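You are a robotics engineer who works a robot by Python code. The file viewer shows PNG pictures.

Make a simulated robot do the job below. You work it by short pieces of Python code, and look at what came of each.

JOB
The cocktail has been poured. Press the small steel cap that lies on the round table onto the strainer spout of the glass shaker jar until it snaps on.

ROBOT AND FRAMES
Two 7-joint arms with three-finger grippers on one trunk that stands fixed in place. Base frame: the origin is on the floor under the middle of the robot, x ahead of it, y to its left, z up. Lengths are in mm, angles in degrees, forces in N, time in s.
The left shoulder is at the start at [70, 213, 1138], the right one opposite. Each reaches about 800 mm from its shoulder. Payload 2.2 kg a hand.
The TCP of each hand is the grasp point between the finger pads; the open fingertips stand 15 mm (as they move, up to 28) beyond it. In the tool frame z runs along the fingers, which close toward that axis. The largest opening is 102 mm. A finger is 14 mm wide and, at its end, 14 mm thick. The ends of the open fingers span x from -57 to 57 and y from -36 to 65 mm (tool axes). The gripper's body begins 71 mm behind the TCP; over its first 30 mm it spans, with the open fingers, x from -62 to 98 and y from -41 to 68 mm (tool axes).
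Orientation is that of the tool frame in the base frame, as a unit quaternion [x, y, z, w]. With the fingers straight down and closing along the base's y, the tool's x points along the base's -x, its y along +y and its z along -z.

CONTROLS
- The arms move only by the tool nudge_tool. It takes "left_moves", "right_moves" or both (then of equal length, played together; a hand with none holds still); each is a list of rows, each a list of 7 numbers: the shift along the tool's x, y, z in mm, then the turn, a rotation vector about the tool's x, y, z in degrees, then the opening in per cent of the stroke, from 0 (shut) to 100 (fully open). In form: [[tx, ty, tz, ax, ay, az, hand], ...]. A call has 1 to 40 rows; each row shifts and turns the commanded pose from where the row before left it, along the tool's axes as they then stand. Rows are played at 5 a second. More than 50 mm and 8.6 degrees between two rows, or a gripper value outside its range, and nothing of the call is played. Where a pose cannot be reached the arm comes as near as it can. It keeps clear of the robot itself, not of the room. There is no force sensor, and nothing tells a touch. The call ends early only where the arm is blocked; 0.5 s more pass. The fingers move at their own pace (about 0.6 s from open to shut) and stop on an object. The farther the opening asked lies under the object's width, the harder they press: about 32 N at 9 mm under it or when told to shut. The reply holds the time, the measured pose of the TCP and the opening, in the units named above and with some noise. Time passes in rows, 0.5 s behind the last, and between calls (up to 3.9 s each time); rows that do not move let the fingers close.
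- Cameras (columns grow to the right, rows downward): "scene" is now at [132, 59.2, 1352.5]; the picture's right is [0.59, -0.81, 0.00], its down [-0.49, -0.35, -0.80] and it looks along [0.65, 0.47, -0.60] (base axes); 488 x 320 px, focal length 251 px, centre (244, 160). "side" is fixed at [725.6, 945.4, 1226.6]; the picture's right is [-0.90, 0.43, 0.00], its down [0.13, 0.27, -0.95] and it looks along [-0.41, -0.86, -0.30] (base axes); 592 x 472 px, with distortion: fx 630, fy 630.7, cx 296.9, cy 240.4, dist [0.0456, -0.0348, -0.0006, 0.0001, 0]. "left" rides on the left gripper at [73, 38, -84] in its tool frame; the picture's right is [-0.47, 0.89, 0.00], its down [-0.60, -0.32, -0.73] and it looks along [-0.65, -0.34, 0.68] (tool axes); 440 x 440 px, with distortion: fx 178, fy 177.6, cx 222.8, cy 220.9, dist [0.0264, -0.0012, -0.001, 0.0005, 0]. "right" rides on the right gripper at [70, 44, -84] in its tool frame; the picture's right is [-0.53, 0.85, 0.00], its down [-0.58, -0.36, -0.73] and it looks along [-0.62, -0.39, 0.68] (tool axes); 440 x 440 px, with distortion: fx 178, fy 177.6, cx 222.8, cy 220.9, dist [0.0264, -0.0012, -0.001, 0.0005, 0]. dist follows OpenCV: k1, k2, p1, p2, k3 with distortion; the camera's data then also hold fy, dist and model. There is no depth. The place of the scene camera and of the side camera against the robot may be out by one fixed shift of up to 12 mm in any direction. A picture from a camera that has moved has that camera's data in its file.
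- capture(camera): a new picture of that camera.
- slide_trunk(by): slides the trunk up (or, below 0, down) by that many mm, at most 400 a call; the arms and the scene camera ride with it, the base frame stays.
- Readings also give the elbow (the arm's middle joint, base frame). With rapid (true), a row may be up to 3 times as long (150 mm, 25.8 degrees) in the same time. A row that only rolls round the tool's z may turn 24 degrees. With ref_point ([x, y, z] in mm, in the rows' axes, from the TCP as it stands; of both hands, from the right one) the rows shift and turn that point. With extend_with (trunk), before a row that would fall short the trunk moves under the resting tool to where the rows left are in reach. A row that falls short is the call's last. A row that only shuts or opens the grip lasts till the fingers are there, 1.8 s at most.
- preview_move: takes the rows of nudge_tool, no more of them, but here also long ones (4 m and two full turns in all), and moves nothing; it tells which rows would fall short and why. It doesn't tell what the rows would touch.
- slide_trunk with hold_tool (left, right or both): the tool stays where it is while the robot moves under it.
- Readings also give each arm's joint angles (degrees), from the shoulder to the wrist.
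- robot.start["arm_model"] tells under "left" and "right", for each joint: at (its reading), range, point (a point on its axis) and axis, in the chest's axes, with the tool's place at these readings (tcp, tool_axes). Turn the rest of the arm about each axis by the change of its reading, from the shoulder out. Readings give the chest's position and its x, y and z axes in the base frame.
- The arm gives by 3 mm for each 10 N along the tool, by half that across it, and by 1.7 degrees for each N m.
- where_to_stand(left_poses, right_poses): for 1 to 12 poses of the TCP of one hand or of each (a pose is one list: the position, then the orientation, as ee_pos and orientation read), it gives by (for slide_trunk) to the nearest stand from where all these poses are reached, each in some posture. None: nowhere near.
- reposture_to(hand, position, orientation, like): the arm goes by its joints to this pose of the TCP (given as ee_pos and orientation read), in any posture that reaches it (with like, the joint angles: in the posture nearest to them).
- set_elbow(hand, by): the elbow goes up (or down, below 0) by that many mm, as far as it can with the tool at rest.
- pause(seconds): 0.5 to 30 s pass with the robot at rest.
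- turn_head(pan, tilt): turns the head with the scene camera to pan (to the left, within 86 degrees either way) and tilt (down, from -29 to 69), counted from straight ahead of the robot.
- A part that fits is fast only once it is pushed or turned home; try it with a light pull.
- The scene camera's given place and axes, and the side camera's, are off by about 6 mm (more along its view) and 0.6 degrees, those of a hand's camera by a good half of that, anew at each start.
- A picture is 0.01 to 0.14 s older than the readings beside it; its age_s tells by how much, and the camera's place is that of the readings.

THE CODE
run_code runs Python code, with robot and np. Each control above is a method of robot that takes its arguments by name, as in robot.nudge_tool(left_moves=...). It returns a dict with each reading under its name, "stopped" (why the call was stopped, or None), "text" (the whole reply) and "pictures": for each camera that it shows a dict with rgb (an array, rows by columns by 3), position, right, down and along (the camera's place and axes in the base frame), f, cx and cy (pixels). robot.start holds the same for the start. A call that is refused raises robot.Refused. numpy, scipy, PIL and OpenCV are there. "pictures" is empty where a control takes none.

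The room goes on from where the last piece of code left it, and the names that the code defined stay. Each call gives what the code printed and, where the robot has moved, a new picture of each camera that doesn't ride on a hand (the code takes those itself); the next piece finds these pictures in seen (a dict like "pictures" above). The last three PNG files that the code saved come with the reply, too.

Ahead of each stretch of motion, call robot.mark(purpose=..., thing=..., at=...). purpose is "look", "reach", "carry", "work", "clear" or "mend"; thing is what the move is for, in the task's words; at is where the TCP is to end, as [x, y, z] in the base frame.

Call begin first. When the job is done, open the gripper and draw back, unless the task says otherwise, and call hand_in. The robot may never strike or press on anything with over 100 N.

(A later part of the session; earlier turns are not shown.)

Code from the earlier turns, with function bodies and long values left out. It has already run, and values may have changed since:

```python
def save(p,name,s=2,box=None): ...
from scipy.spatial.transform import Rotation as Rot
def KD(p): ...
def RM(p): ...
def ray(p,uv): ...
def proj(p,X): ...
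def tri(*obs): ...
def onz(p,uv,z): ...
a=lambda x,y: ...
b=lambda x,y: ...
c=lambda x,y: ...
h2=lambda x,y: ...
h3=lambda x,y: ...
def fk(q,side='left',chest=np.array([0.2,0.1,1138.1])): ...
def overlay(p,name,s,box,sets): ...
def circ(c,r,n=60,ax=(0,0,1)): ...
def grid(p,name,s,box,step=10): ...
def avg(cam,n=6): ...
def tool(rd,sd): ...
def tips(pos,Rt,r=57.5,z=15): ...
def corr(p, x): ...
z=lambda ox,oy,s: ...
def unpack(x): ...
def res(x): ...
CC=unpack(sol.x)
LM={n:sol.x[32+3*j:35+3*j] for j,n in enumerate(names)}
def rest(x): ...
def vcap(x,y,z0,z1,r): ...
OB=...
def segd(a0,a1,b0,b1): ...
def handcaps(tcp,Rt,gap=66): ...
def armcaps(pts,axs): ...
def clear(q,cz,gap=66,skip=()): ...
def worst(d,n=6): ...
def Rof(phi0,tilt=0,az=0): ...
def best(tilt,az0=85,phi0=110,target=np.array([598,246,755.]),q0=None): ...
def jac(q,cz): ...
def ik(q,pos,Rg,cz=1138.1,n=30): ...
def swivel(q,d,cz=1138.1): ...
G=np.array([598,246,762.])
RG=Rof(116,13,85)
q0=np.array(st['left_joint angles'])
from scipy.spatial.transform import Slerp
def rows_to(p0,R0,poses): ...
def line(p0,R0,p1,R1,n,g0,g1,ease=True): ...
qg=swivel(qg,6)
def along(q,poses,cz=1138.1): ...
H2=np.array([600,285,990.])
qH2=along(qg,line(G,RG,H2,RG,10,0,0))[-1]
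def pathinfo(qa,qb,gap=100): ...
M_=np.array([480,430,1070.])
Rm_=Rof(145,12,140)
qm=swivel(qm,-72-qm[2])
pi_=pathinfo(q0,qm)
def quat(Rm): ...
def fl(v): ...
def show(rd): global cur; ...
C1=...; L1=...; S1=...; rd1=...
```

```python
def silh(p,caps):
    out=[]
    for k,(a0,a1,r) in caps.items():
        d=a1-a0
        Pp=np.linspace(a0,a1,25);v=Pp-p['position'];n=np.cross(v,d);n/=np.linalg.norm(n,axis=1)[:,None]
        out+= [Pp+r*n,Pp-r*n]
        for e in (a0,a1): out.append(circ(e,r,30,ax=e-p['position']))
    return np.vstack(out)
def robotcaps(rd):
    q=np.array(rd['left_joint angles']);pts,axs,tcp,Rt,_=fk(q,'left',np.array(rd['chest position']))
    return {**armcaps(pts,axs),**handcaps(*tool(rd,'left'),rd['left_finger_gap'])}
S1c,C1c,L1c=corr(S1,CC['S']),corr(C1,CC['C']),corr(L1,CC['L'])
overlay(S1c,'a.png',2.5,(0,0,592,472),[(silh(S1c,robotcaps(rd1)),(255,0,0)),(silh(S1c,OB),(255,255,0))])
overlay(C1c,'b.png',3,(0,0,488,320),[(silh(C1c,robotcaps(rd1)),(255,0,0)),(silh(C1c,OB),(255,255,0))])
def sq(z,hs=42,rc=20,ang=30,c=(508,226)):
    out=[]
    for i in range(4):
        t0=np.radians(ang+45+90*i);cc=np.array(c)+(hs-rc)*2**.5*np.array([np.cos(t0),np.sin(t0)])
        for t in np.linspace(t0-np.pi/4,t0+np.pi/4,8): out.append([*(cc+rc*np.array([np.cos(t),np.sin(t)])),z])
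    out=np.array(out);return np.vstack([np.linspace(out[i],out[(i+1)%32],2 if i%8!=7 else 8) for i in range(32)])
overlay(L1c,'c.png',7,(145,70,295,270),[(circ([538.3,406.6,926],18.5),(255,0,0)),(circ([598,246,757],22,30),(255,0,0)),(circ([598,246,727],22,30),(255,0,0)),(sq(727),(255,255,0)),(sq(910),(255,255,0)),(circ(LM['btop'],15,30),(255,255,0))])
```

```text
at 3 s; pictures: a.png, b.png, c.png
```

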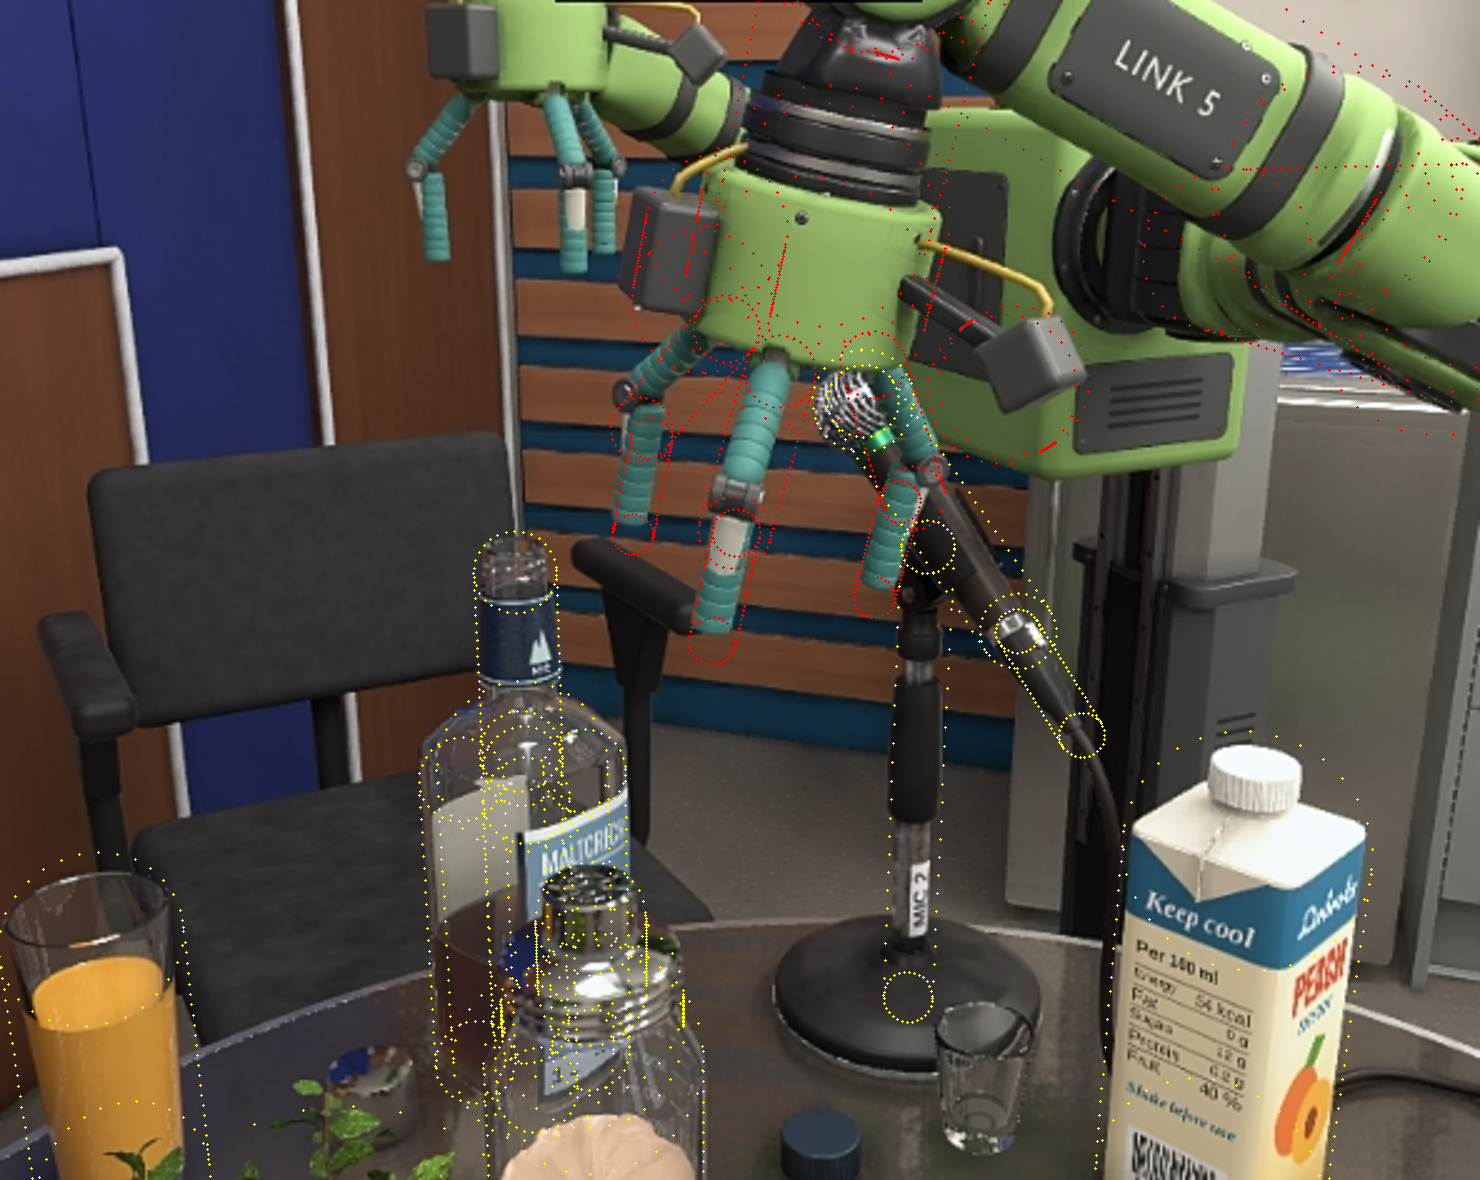

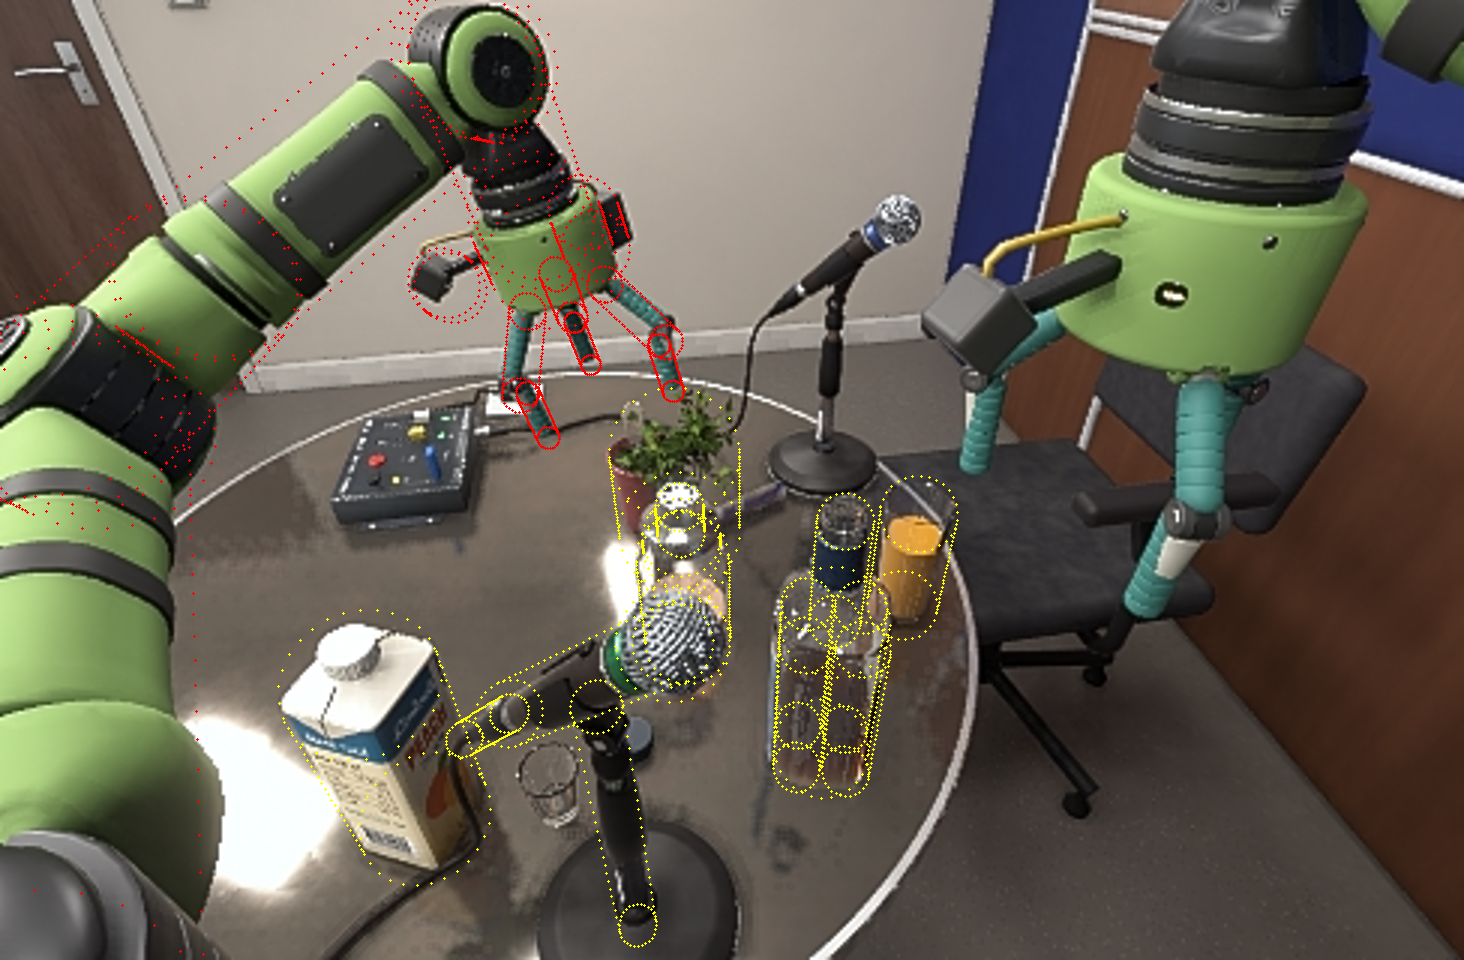

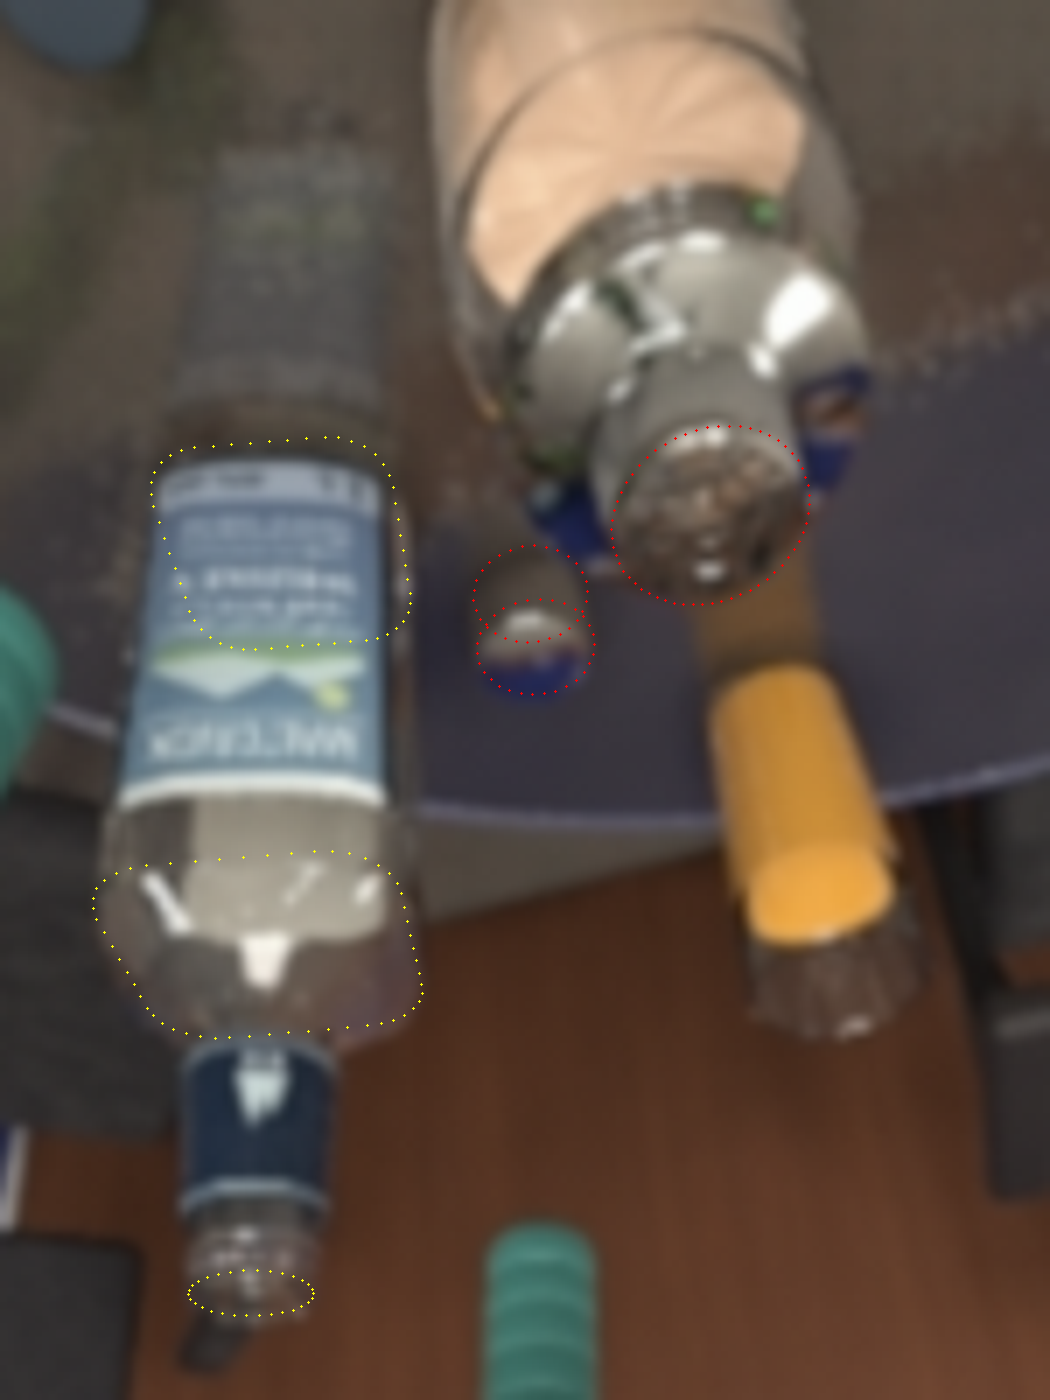

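```python
q=np.array(rd1['left_joint angles']);pts,axs,tcp,Rt,Ts=fk(q,'left',np.array(rd1['chest position']))
print(pts,axs.round(2).tolist())
u=-axs[2];w=-axs[4]
print('elbow off',pts[3]-pts[1]-((pts[3]-pts[1])@u)*u,(pts[3]-pts[1])@u,(pts[5]-pts[3])@w,pts[3]-pts[5]-((pts[3]-pts[5])@w)*w)
sets=[(circ(pts[1]+u*s_,38,80,ax=u),(255,0,0)) for s_ in (80,120,160,200,240,280)]+[(circ(pts[5]-w*s_,35,80,ax=w),(0,0,255)) for s_ in (40,80,120,160,200,240)]+[(circ(pts[3]+axs[3]*s_,40,80,ax=axs[3]),(255,255,0)) for s_ in (-30,30)]+[(circ(pts[5]+axs[5]*s_,30,80,ax=axs[5]),(255,255,0)) for s_ in (-30,30)]
overlay(C1c,'a.png',4,(0,0,240,320),sets)
overlay(S1c,'b.png',4,(300,0,592,200),sets)
```

```text
[[  69.3  147.2 1139.5]
 [  69.3  214.3 1139.5]
 [  99.9  299.4 1140.4]
 [ 195.5  489.2 1155.2]
 [ 280.3  499.1 1193.7]
 [ 445.5  460.9 1277.9]
 [ 454.2  453.3 1224.1]] [[0.0, -1.0, 0.0], [-0.03, 0.0, 1.0], [-0.34, -0.94, -0.01], [0.42, -0.14, -0.89], [-0.87, 0.2, -0.44], [-0.27, -0.96, 0.09], [-0.16, 0.14, 0.98]]
elbow off [24.2 -8.8 12.8] 301.52960152377676 278.3912472683007 [ -7.  -27.9   1.1]
at 3 s; pictures: a.png, b.png
```

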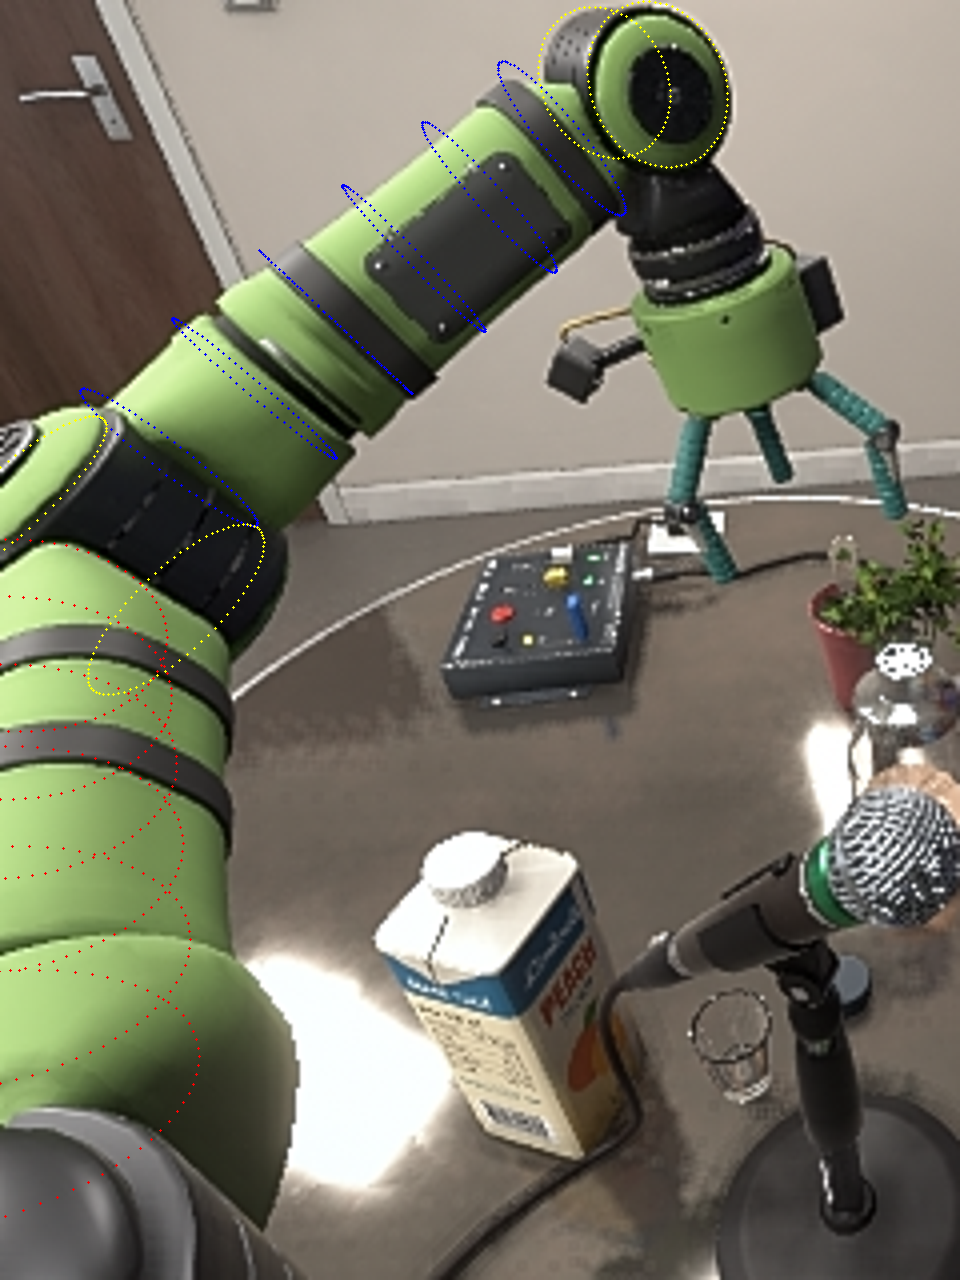

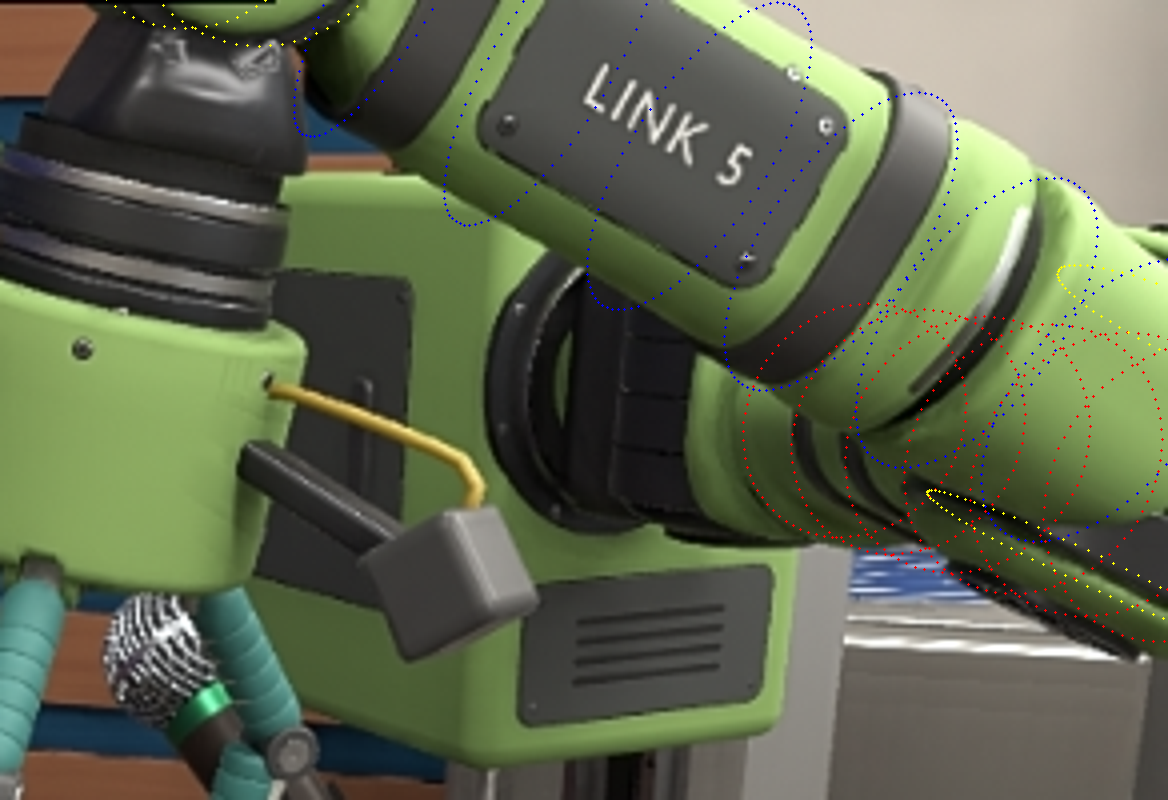

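```python
def rayline(p,uv,a0,a1):
    o,d=ray(p,uv);u=(a1-a0)/np.linalg.norm(a1-a0);n=np.cross(d,u);n/=np.linalg.norm(n)
    s_=np.linalg.lstsq(np.array([u,-d]).T,o-a0,rcond=None)[0][0]
    off=((o-a0)@n);return round(s_),round(abs(off),1),(n*np.sign(off)).round(2)
f4=z(0,0,4);g4=z(300,0,4)
inn=pts[3]-pts[1]-((pts[3]-pts[1])@u)*u;inn/=np.linalg.norm(inn);print('inner',inn.round(2).tolist())
for uv in [(287,570),(230,660),(233,740),(233,830),(232,940),(270,985),(298,1080),(285,1170)]:
    s_,d_,n_=rayline(C1c,f4(*uv),pts[1],pts[3]);print('up',s_,d_,round(n_@inn,2))
for uv in [(760,547),(850,548),(930,548),(1000,595),(1135,660)]:
    s_,d_,n_=rayline(S1c,g4(*uv),pts[1],pts[3]);print('up side',s_,d_,round(n_@inn,2),round(n_@axs[3],2))
for uv in [(610,222),(520,300),(438,380),(372,435),(354,453),(285,527),(500,82),(400,172),(300,245),(218,302),(120,405)]:
    s_,d_,n_=rayline(C1c,f4(*uv),pts[5],pts[4]);print('fore',s_,d_,round(n_@axs[3],2))
for uv in [(320,110),(400,165),(600,290),(750,380),(860,432),(700,0),(880,72),(1020,155),(1120,222)]:
    s_,d_,n_=rayline(S1c,g4(*uv),pts[5],pts[4]);print('fore side',s_,d_,round(n_@axs[3],2))
```

```text
inner [0.84, -0.31, 0.45]
up 291 56.4 0.71
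up 237 38.7 0.66
up 193 39.5 0.67
up 152 39.4 0.67
up 111 39.1 0.67
up 93 46.8 0.69
up 63 51.5 0.71
up 42 48.3 0.7
up side 59 48.7 -0.16 0.99
up side 137 40.8 -0.19 0.98
up side 196 34.6 -0.21 0.98
up side 255 41.8 -0.18 0.98
up side 341 47.6 -0.17 0.99
fore 47 34.0 0.94
fore 100 34.5 0.94
fore 148 37.5 0.94
fore 183 37.2 0.94
fore 194 37.9 0.94
fore 234 42.1 0.93
fore 45 29.8 -0.98
fore 100 26.9 -0.97
fore 148 28.4 -0.97
fore 185 30.2 -0.98
fore 236 24.0 -0.97
fore side 41 29.2 0.99
fore side 62 30.7 0.99
fore side 117 32.5 0.99
fore side 161 33.4 0.99
fore side 192 31.4 0.99
fore side 101 26.5 -0.97
fore side 145 33.2 -0.97
fore side 184 34.0 -0.97
fore side 215 33.4 -0.97
at 3 s; pictures: none, as the robot has not moved
```

```python
def armcaps(pts,axs):
    d={'upper':(pts[1],pts[3],41),'fore':(pts[4],pts[5],36),'fore0':(pts[3],pts[4],40),'wrist':(pts[5]-axs[5]*20,pts[5]+axs[5]*20,34),'elbow':(pts[3]-axs[3]*22,pts[3]+axs[3]*22,44)}
    return d
for tl,az in ((9,80),(11,80),(13,85),(11,60)):
    Rr_=Rof(116,tl,az);qq=ik(qg,G,Rr_,n=100)
    for d in (-20,-10,0,10,20):
        q=swivel(qq,d);print(tl,az,q[[2,3]],fk(q)[0][3],worst(clear(q,1139,66),5))
qc=np.array(rd1['left_joint angles'])
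for H2 in ([600,285,990.],[603,295,1010.],[605,305,1000.]):
    qH2=along(qg,line(G,RG,np.array(H2),RG,10,0,0))[-1];print(H2,qH2,pathinfo(qc,qH2))
```

```text
9 80 [-156.9   41.7] [ 364.7  281.5 1118.2] [(('upper', 'mic head'), 7), (('body', 'bc0'), 11), (('fore', 'neck'), 11), (('body', 'bottle'), 12), (('upper', 'mic body'), 15)]
9 80 [-146.9   41.7] [ 361.3  292.9 1111.9] [(('upper', 'mic head'), 10), (('body', 'bc0'), 11), (('body', 'bottle'), 12), (('fore', 'neck'), 14), (('k2', 'bc1'), 15)]
9 80 [-136.9   41.7] [ 357.7  302.5 1103.9] [(('body', 'bc0'), 11), (('body', 'bottle'), 12), (('upper', 'mic head'), 14), (('k2', 'bc1'), 15), (('fore', 'neck'), 17)]
9 80 [-126.9   41.7] [ 353.8  310.5 1094.7] [(('body', 'bc0'), 11), (('body', 'bottle'), 12), (('k2', 'bc1'), 15), (('upper', 'mic head'), 16), (('k2', 'bottle'), 17)]
9 80 [-116.9   41.7] [ 349.9  316.5 1084.5] [(('body', 'bc0'), 11), (('body', 'bottle'), 12), (('upper', 'mic body'), 15), (('k2', 'bc1'), 15), (('k2', 'bottle'), 17)]
11 80 [-155.4   39.8] [ 363.5  284.8 1112.8] [(('upper', 'mic head'), 6), (('body', 'bc0'), 13), (('upper', 'mic body'), 14), (('body', 'bottle'), 14), (('k2', 'bc1'), 16)]
11 80 [-145.4   39.8] [ 360.1  295.2 1106.7] [(('upper', 'mic head'), 10), (('body', 'bc0'), 13), (('body', 'bottle'), 14), (('k2', 'bc1'), 16), (('upper', 'mic body'), 16)]
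11 80 [-135.4   39.8] [ 356.6  304.  1099. ] [(('upper', 'mic head'), 13), (('body', 'bc0'), 13), (('body', 'bottle'), 14), (('k2', 'bc1'), 16), (('upper', 'mic body'), 16)]
11 80 [-125.4   39.8] [ 352.9  311.1 1090.3] [(('body', 'bc0'), 13), (('body', 'bottle'), 14), (('upper', 'mic body'), 15), (('upper', 'mic head'), 15), (('k2', 'bc1'), 16)]
11 80 [-115.4   39.8] [ 349.1  316.5 1080.6] [(('upper', 'mic body'), 13), (('body', 'bc0'), 13), (('body', 'bottle'), 14), (('k2', 'bc1'), 16), (('f2', 'bottle'), 17)]
13 85 [-154.2   40.8] [ 361.7  291.7 1113.2] [(('upper', 'mic head'), 10), (('body', 'bottle'), 14), (('body', 'bc0'), 14), (('k2', 'bc1'), 16), (('f2', 'bottle'), 17)]
13 85 [-144.2   40.8] [ 358.1  302.1 1106.7] [(('body', 'bottle'), 14), (('upper', 'mic head'), 14), (('body', 'bc0'), 14), (('k2', 'bc1'), 16), (('f2', 'bottle'), 17)]
13 85 [-134.2   40.8] [ 354.2  310.9 1098.7] [(('body', 'bottle'), 14), (('body', 'bc0'), 14), (('k2', 'bc1'), 16), (('f2', 'bottle'), 17), (('cam', 'jar'), 17)]
13 85 [-124.2   40.8] [ 350.3  318.  1089.5] [(('body', 'bottle'), 14), (('body', 'bc0'), 14), (('k2', 'bc1'), 16), (('f2', 'bottle'), 17), (('cam', 'jar'), 17)]
13 85 [-114.2   40.8] [ 346.4  323.2 1079.6] [(('body', 'bottle'), 14), (('body', 'bc0'), 14), (('k2', 'bc1'), 16), (('upper', 'mic body'), 16), (('f2', 'bottle'), 17)]
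11 60 [-154.7   27.6] [ 363.8  267.5 1087.1] [(('upper', 'mic head'), -17), (('upper', 'mic body'), -11), (('elbow', 'mic head'), 3), (('fore', 'neck'), 6), (('elbow', 'mic body'), 11)]
11 60 [-144.7   27.6] [ 362.   273.5 1083.6] [(('upper', 'mic head'), -15), (('upper', 'mic body'), -9), (('elbow', 'mic head'), 6), (('fore', 'neck'), 8), (('fore0', 'mic head'), 14)]
11 60 [-134.7   27.6] [ 360.1  278.6 1079.2] [(('upper', 'mic head'), -12), (('upper', 'mic body'), -9), (('elbow', 'mic head'), 9), (('fore', 'neck'), 10), (('elbow', 'mic body'), 14)]
11 60 [-124.7   27.6] [ 358.   282.9 1074.1] [(('upper', 'mic head'), -10), (('upper', 'mic body'), -10), (('elbow', 'mic body'), 10), (('elbow', 'mic head'), 11), (('fore', 'neck'), 12)]
11 60 [-114.7   27.6] [ 355.9  286.1 1068.4] [(('upper', 'mic body'), -11), (('upper', 'mic head'), -9), (('elbow', 'mic body'), 6), (('fore', 'neck'), 13), (('elbow', 'mic head'), 14)]
[600, 285, 990.0] [ 113.6   30.3 -135.6   49.7  140.4  -79.9  -58.4] {'dip': 10, 'dev': 39, 'tilt': 20, 'clear': (('f1', 'neck'), 11)}
[603, 295, 1010.0] [ 114.    29.4 -135.2   44.8  140.9  -84.1  -60.5] {'dip': 19, 'dev': 46, 'tilt': 20, 'clear': (('f1', 'neck'), 15)}
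[605, 305, 1000.0] [ 112.2   29.6 -135.1   42.7  140.8  -84.1  -62.4] {'dip': 17, 'dev': 47, 'tilt': 20, 'clear': (('f1', 'neck'), 19)}
at 3 s; pictures: none, as the robot has not moved
```

```python
RG=Rof(112,12,91);G=np.array([598,246,763.])
qg=ik(qg,G,RG,n=100);qg=swivel(qg,-133-qg[2]);print(qg,worst(clear(qg,1139,66),8))
H3=np.array([600,268,865.]);R3=Rof(112,12,91)
H2=np.array([597,322,1000.]);R2=Rof(114,3,91)
up=line(G,RG,H3,R3,5,0,0,False)+line(H3,R3,H2,R2,6,0,0,False)
qs=along(qg,up)
for q,pp in zip(qs,up): print(pp[0],q,worst(clear(q,1139,70),3))
qH2=qs[-1];pi_=pathinfo(qc,qH2);print(pi_)
print(along(qc,line(*tool(rd1,'left'),H2,R2,10,0,0))[-1])
```

```text
[  87.4   24.1 -134.    44.9  137.8  -56.2  -63.8] [(('body', 'bottle'), 12), (('body', 'bc0'), 12), (('k2', 'bc1'), 18), (('body', 'bc1'), 18), (('f2', 'bottle'), 20), (('k2', 'bottle'), 20), (('neckw', 'bottle'), 20), (('k1', 'bc0'), 21)]
[598.4 250.4 783.4] [  90.6   25.7 -134.5   48.   137.4  -57.1  -62.7] [(('body', 'bottle'), 14), (('body', 'bc0'), 15), (('cam', 'jar'), 19)]
[598.8 254.8 803.8] [  93.6   27.  -134.9   50.4  137.1  -58.4  -61.9] [(('body', 'bottle'), 16), (('body', 'bc0'), 18), (('cam', 'jar'), 20)]
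[599.2 259.2 824.2] [  96.5   28.2 -135.2   52.3  136.9  -59.9  -61.4] [(('body', 'bottle'), 19), (('k1', 'bc0'), 21), (('body', 'bc0'), 23)]
[599.6 263.6 844.6] [  99.2   29.2 -135.4   53.6  136.8  -61.6  -61. ] [(('k1', 'bc0'), 22), (('body', 'bottle'), 26), (('f1', 'bc0'), 27)]
[600. 268. 865.] [ 101.7   30.1 -135.5   54.5  136.8  -63.6  -60.7] [(('k1', 'bc0'), 23), (('f1', 'bc0'), 28), (('k1', 'bottle'), 30)]
[599.5 277.  887.5] [ 104.9   30.6 -136.5   55.6  135.9  -65.7  -59.6] [(('f1', 'bc0'), 29), (('k1', 'bc0'), 29), (('k1', 'bottle'), 32)]
[599. 286. 910.] [ 108.    31.  -137.3   56.1  135.2  -68.1  -58.7] [(('f1', 'bc0'), 32), (('f1', 'bottle'), 36), (('k1', 'bottle'), 40)]
[598.5 295.  932.5] [ 110.7   31.2 -138.    56.1  134.6  -70.7  -58.2] [(('f1', 'bc0'), 40), (('f1', 'bottle'), 40), (('f2', 'bc1'), 51)]
[598. 304. 955.] [ 113.3   31.1 -138.6   55.5  134.1  -73.5  -58. ] [(('f1', 'bottle'), 49), (('f1', 'bc0'), 54), (('f2', 'spout'), 57)]
[597.5 313.  977.5] [ 115.6   30.9 -139.2   54.4  133.6  -76.4  -58.1] [(('f2', 'spout'), 57), (('k1', 'neck'), 62), (('f1', 'bottle'), 63)]
[ 597.  322. 1000.] [ 117.6   30.4 -139.6   52.7  133.2  -79.5  -58.5] [(('f2', 'spout'), 65), (('k1', 'neck'), 68), (('f1', 'neck'), 72)]
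{'dip': 16, 'dev': 46, 'tilt': 14, 'clear': (('f1', 'neck'), 19)}
[  91.1   37.2  -73.8   52.7   83.3 -103.1  -50.8]
at 3 s; pictures: none, as the robot has not moved
```

```python
cands=[]
for H2,R2 in [((595,350,1015),Rof(114,0,91)),((590,345,1030),Rof(114,3,120)),((600,355,1010),Rof(114,5,200)),((595,360,1020),Rof(114,4,250))]:
    H2=np.array(H2,float)
    up=line(G,RG,H3,R3,5,0,0,False)+line(H3,R3,H2,R2,6,0,0,False)
    qs=along(qg,up);pi_=pathinfo(qc,qs[-1])
    print(H2,qs[-1],pi_,[worst(clear(q,1139,75),1)[0] for q in qs[4:]]);cands.append((pi_['clear'][1],H2,R2,qs[-1]))
```

```text
[ 595.  350. 1015.] [ 118.9   30.8 -141.1   50.1  131.4  -82.1  -61.1] {'dip': 25, 'dev': 55, 'tilt': 13, 'clear': (('f1', 'neck'), 29)} [(('k1', 'bc0'), 22), (('f1', 'bc0'), 29), (('f1', 'bc0'), 34), (('f2', 'lid'), 44), (('f2', 'spout'), 41), (('f2', 'spout'), 47), (('f2', 'spout'), 62)]
[ 590.  345. 1030.] [ 121.8   33.1 -140.2   53.7  132.1  -81.5  -60.1] {'dip': 25, 'dev': 52, 'tilt': 13, 'clear': (('f1', 'neck'), 27)} [(('k1', 'bc0'), 22), (('f1', 'bc0'), 28), (('f1', 'bc0'), 33), (('f1', 'bottle'), 44), (('f2', 'spout'), 48), (('f2', 'spout'), 57), (('f2', 'spout'), 75)]
[ 600.  355. 1010.] [ 121.6   33.2 -142.7   57.3  128.3  -74.9  -57.8] {'dip': 20, 'dev': 55, 'tilt': 12, 'clear': (('f1', 'neck'), 32)} [(('k1', 'bc0'), 22), (('f1', 'bc0'), 30), (('f1', 'bc0'), 37), (('f2', 'lid'), 41), (('f2', 'spout'), 38), (('f2', 'spout'), 41), (('f2', 'spout'), 55)]
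[ 595.  360. 1020.] [ 121.1   31.  -143.1   53.   128.7  -80.2  -59.4] {'dip': 28, 'dev': 59, 'tilt': 12, 'clear': (('f1', 'neck'), 32)} [(('k1', 'bc0'), 22), (('f1', 'bc0'), 29), (('f1', 'bc0'), 36), (('f2', 'lid'), 40), (('f2', 'spout'), 37), (('f2', 'spout'), 46), (('f2', 'spout'), 64)]
at 3 s; pictures: none, as the robot has not moved
```

```python
_,H2,R2,qH2=cands[2]
robot.mark(purpose='reach',thing='small steel cap',at=fl(H2))
rd2=robot.reposture_to(hand='left',position=fl(H2),orientation=quat(R2),like=fl(qH2));show(rd2)
L2=avg('left');S2=avg('side');C2=avg('scene')
S2c,C2c,L2c=corr(S2,CC['S']),corr(C2,CC['C']),corr(L2,CC['L'])
save(L2,'a.png',2.5)
overlay(L2c,'b.png',5,(60,0,300,270),[(circ([538.3,406.6,926],18.5),(255,0,0)),(circ([598,246,757],22,30),(255,0,0)),(circ([598,246,727],22,30),(255,0,0)),(sq(727),(255,255,0)),(sq(910),(255,255,0)),(circ(LM['btop'],15,30),(255,255,0))])
```

```text
stopped None t 5.6 pos [600.1, 355.7, 1009.5] gap 100.0 q [ 119.5   35.4 -135.9   57.3  122.6  -77.4  -56. ] elbow [303.7, 371.0, 1246.7] cz 1137.0
z axis [0.084, 0.027, -0.996] fk [ 599.5  355.  1009.9] [(('f2', 'spout'), 49), (('f2', 'lid'), 70), (('k1', 'neck'), 78), (('k2', 'spout'), 84), (('f1', 'neck'), 84), (('f2', 'jar'), 88)]
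at 6 s; pictures: scene, side, a.png, b.png
```

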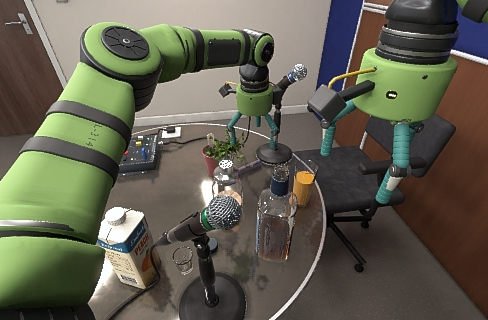

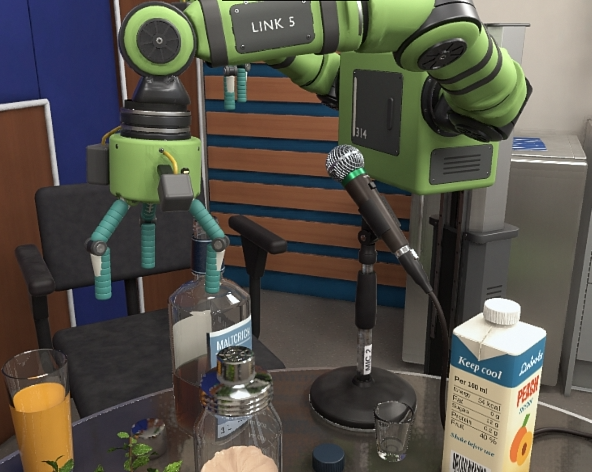

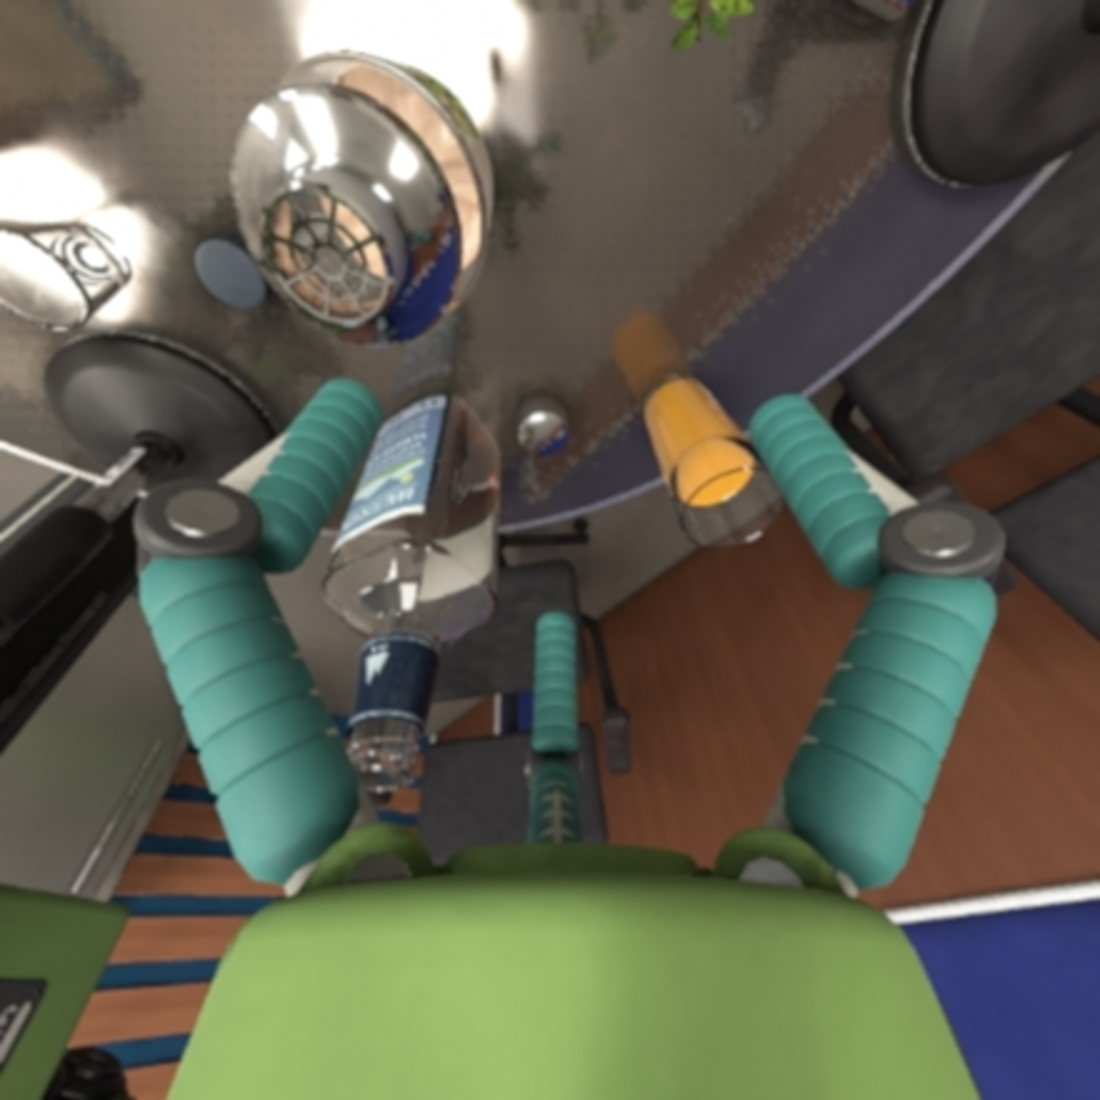

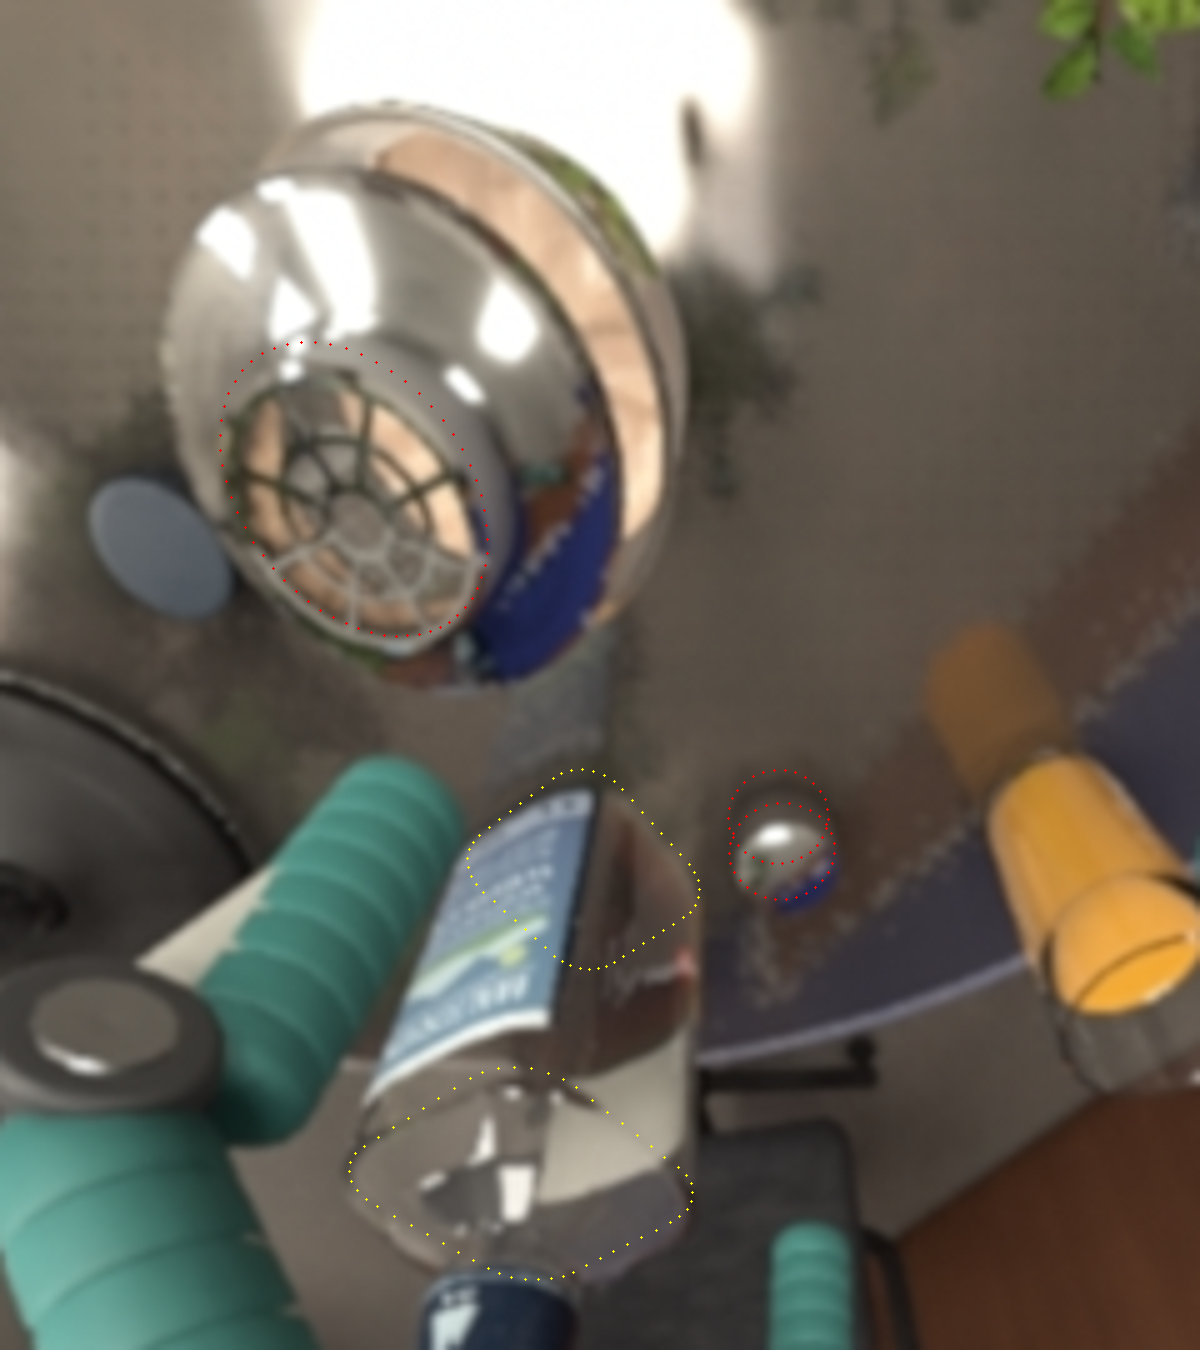

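```python
p2,Rt2=tool(rd2,'left');q2=np.array(rd2['left_joint angles'])
from scipy.interpolate import CubicSpline
def curve(keys,n,ts=None):
    # keys: (pos,R,grip); smooth path with easing
    Pk=np.array([k[0] for k in keys]);s_=np.r_[0,np.cumsum(np.linalg.norm(np.diff(Pk,axis=0),axis=1))];s_/=s_[-1]
    sp=CubicSpline(s_,Pk,bc_type='natural');sl=Slerp(s_,Rot.from_matrix([k[1] for k in keys]))
    t=np.arange(1,n+1)/n;t=np.clip(0.4*t+0.6*(1-np.cos(np.pi*t))/2,0,1)
    return [(sp(x),sl(x).as_matrix(),float(np.interp(x,s_,[k[2] for k in keys]))) for x in t]
H3=np.array([600,265,850.])
path=curve([(p2,Rt2,100),(np.array([602,300,935.]),Rof(113,6,100),72),(H3,RG,66)],9)
qs=along(q2,path+line(H3,RG,G,RG,4,66,66),1137)
for q,pp in zip(qs,path+line(H3,RG,G,RG,4,66,66)): print(pp[0],round(pp[2]),q[2].round(),worst(clear(q,1137,pp[2]),3))
print(worst(clear(qs[-1],1137,66),12))
rows=rows_to(p2,Rt2,path);pv=robot.preview_move(left_moves=rows);print(pv['text'])
if min(min(clear(q,1137,pp[2]).values()) for q,pp in zip(qs,path))>15 and 'every row' in pv['text']:
    robot.mark(purpose='reach',thing='small steel cap',at=fl(H3))
    rd3=robot.nudge_tool(left_moves=rows);show(rd3)
    L3=avg('left');S3=avg('side');C3=avg('scene')
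    S3c,C3c,L3c=corr(S3,CC['S']),corr(C3,CC['C']),corr(L3,CC['L'])
    overlay(L3c,'a.png',2.5,(0,0,440,440),[(circ([598,246,757],22,30),(255,0,0)),(circ([598,246,727],22,30),(255,0,0)),(sq(727),(255,255,0))])
    save(S3,'b.png',2);save(C3,'c.png',2.5)
```

```text
[ 600.5  348.1 1000.6] 97 -135.0 [(('f2', 'spout'), 43), (('f2', 'lid'), 63), (('k1', 'neck'), 74)]
[601.  336.6 986.8] 91 -135.0 [(('f2', 'spout'), 39), (('f2', 'lid'), 55), (('k2', 'spout'), 67)]
[601.5 322.4 968.6] 84 -134.0 [(('f2', 'spout'), 40), (('f2', 'lid'), 49), (('k2', 'spout'), 58)]
[601.9 307.3 947.1] 76 -133.0 [(('f2', 'lid'), 48), (('f1', 'bottle'), 50), (('f2', 'spout'), 51)]
[601.9 293.8 923.4] 71 -132.0 [(('f1', 'bc0'), 39), (('f1', 'bottle'), 41), (('k1', 'bottle'), 49)]
[601.5 283.  899.5] 69 -131.0 [(('f1', 'bc0'), 33), (('k1', 'bc0'), 36), (('k1', 'bottle'), 37)]
[600.9 274.8 878. ] 68 -131.0 [(('k1', 'bc0'), 27), (('f1', 'bc0'), 30), (('k1', 'bottle'), 32)]
[600.4 268.8 861. ] 67 -130.0 [(('k1', 'bc0'), 24), (('f1', 'bc0'), 28), (('k1', 'bottle'), 31)]
[600. 265. 850.] 66 -129.0 [(('k1', 'bc0'), 23), (('f1', 'bc0'), 28), (('body', 'bottle'), 29)]
[599.6 261.2 832.8] 66 -129.0 [(('body', 'bottle'), 22), (('k1', 'bc0'), 22), (('cam', 'lid'), 26)]
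[599.  255.5 806.5] 66 -129.0 [(('body', 'bottle'), 17), (('body', 'bc0'), 19), (('cam', 'jar'), 20)]
[598.4 249.8 780.2] 66 -129.0 [(('body', 'bottle'), 14), (('body', 'bc0'), 15), (('body', 'bc1'), 19)]
[598. 246. 763.] 66 -128.0 [(('body', 'bottle'), 12), (('body', 'bc0'), 12), (('k2', 'bc1'), 18)]
[(('body', 'bottle'), 12), (('body', 'bc0'), 12), (('k2', 'bc1'), 18), (('body', 'bc1'), 18), (('f2', 'bottle'), 20), (('k2', 'bottle'), 20), (('neckw', 'bottle'), 20), (('k1', 'bc0'), 21), (('cam', 'jar'), 21), (('neckw', 'bc0'), 22), (('f2', 'bc1'), 23), (('neckw', 'bc1'), 25)]
every row is in reach
stopped None t 8.1 pos [597.6, 265.8, 850.7] gap 65.0 q [  94.2   33.6 -118.8   54.4  121.3  -67.7  -55.4] elbow [335.0, 359.9, 1144.8] cz 1135.9
z axis [0.004, -0.209, -0.978] fk [598.5 264.4 850.7] [(('k1', 'bc0'), 23), (('f1', 'bc0'), 27), (('body', 'bottle'), 28), (('k2', 'bc1'), 29), (('k1', 'bottle'), 30), (('cam', 'lid'), 30)]
at 8 s; pictures: scene, side, a.png, b.png, c.png
```

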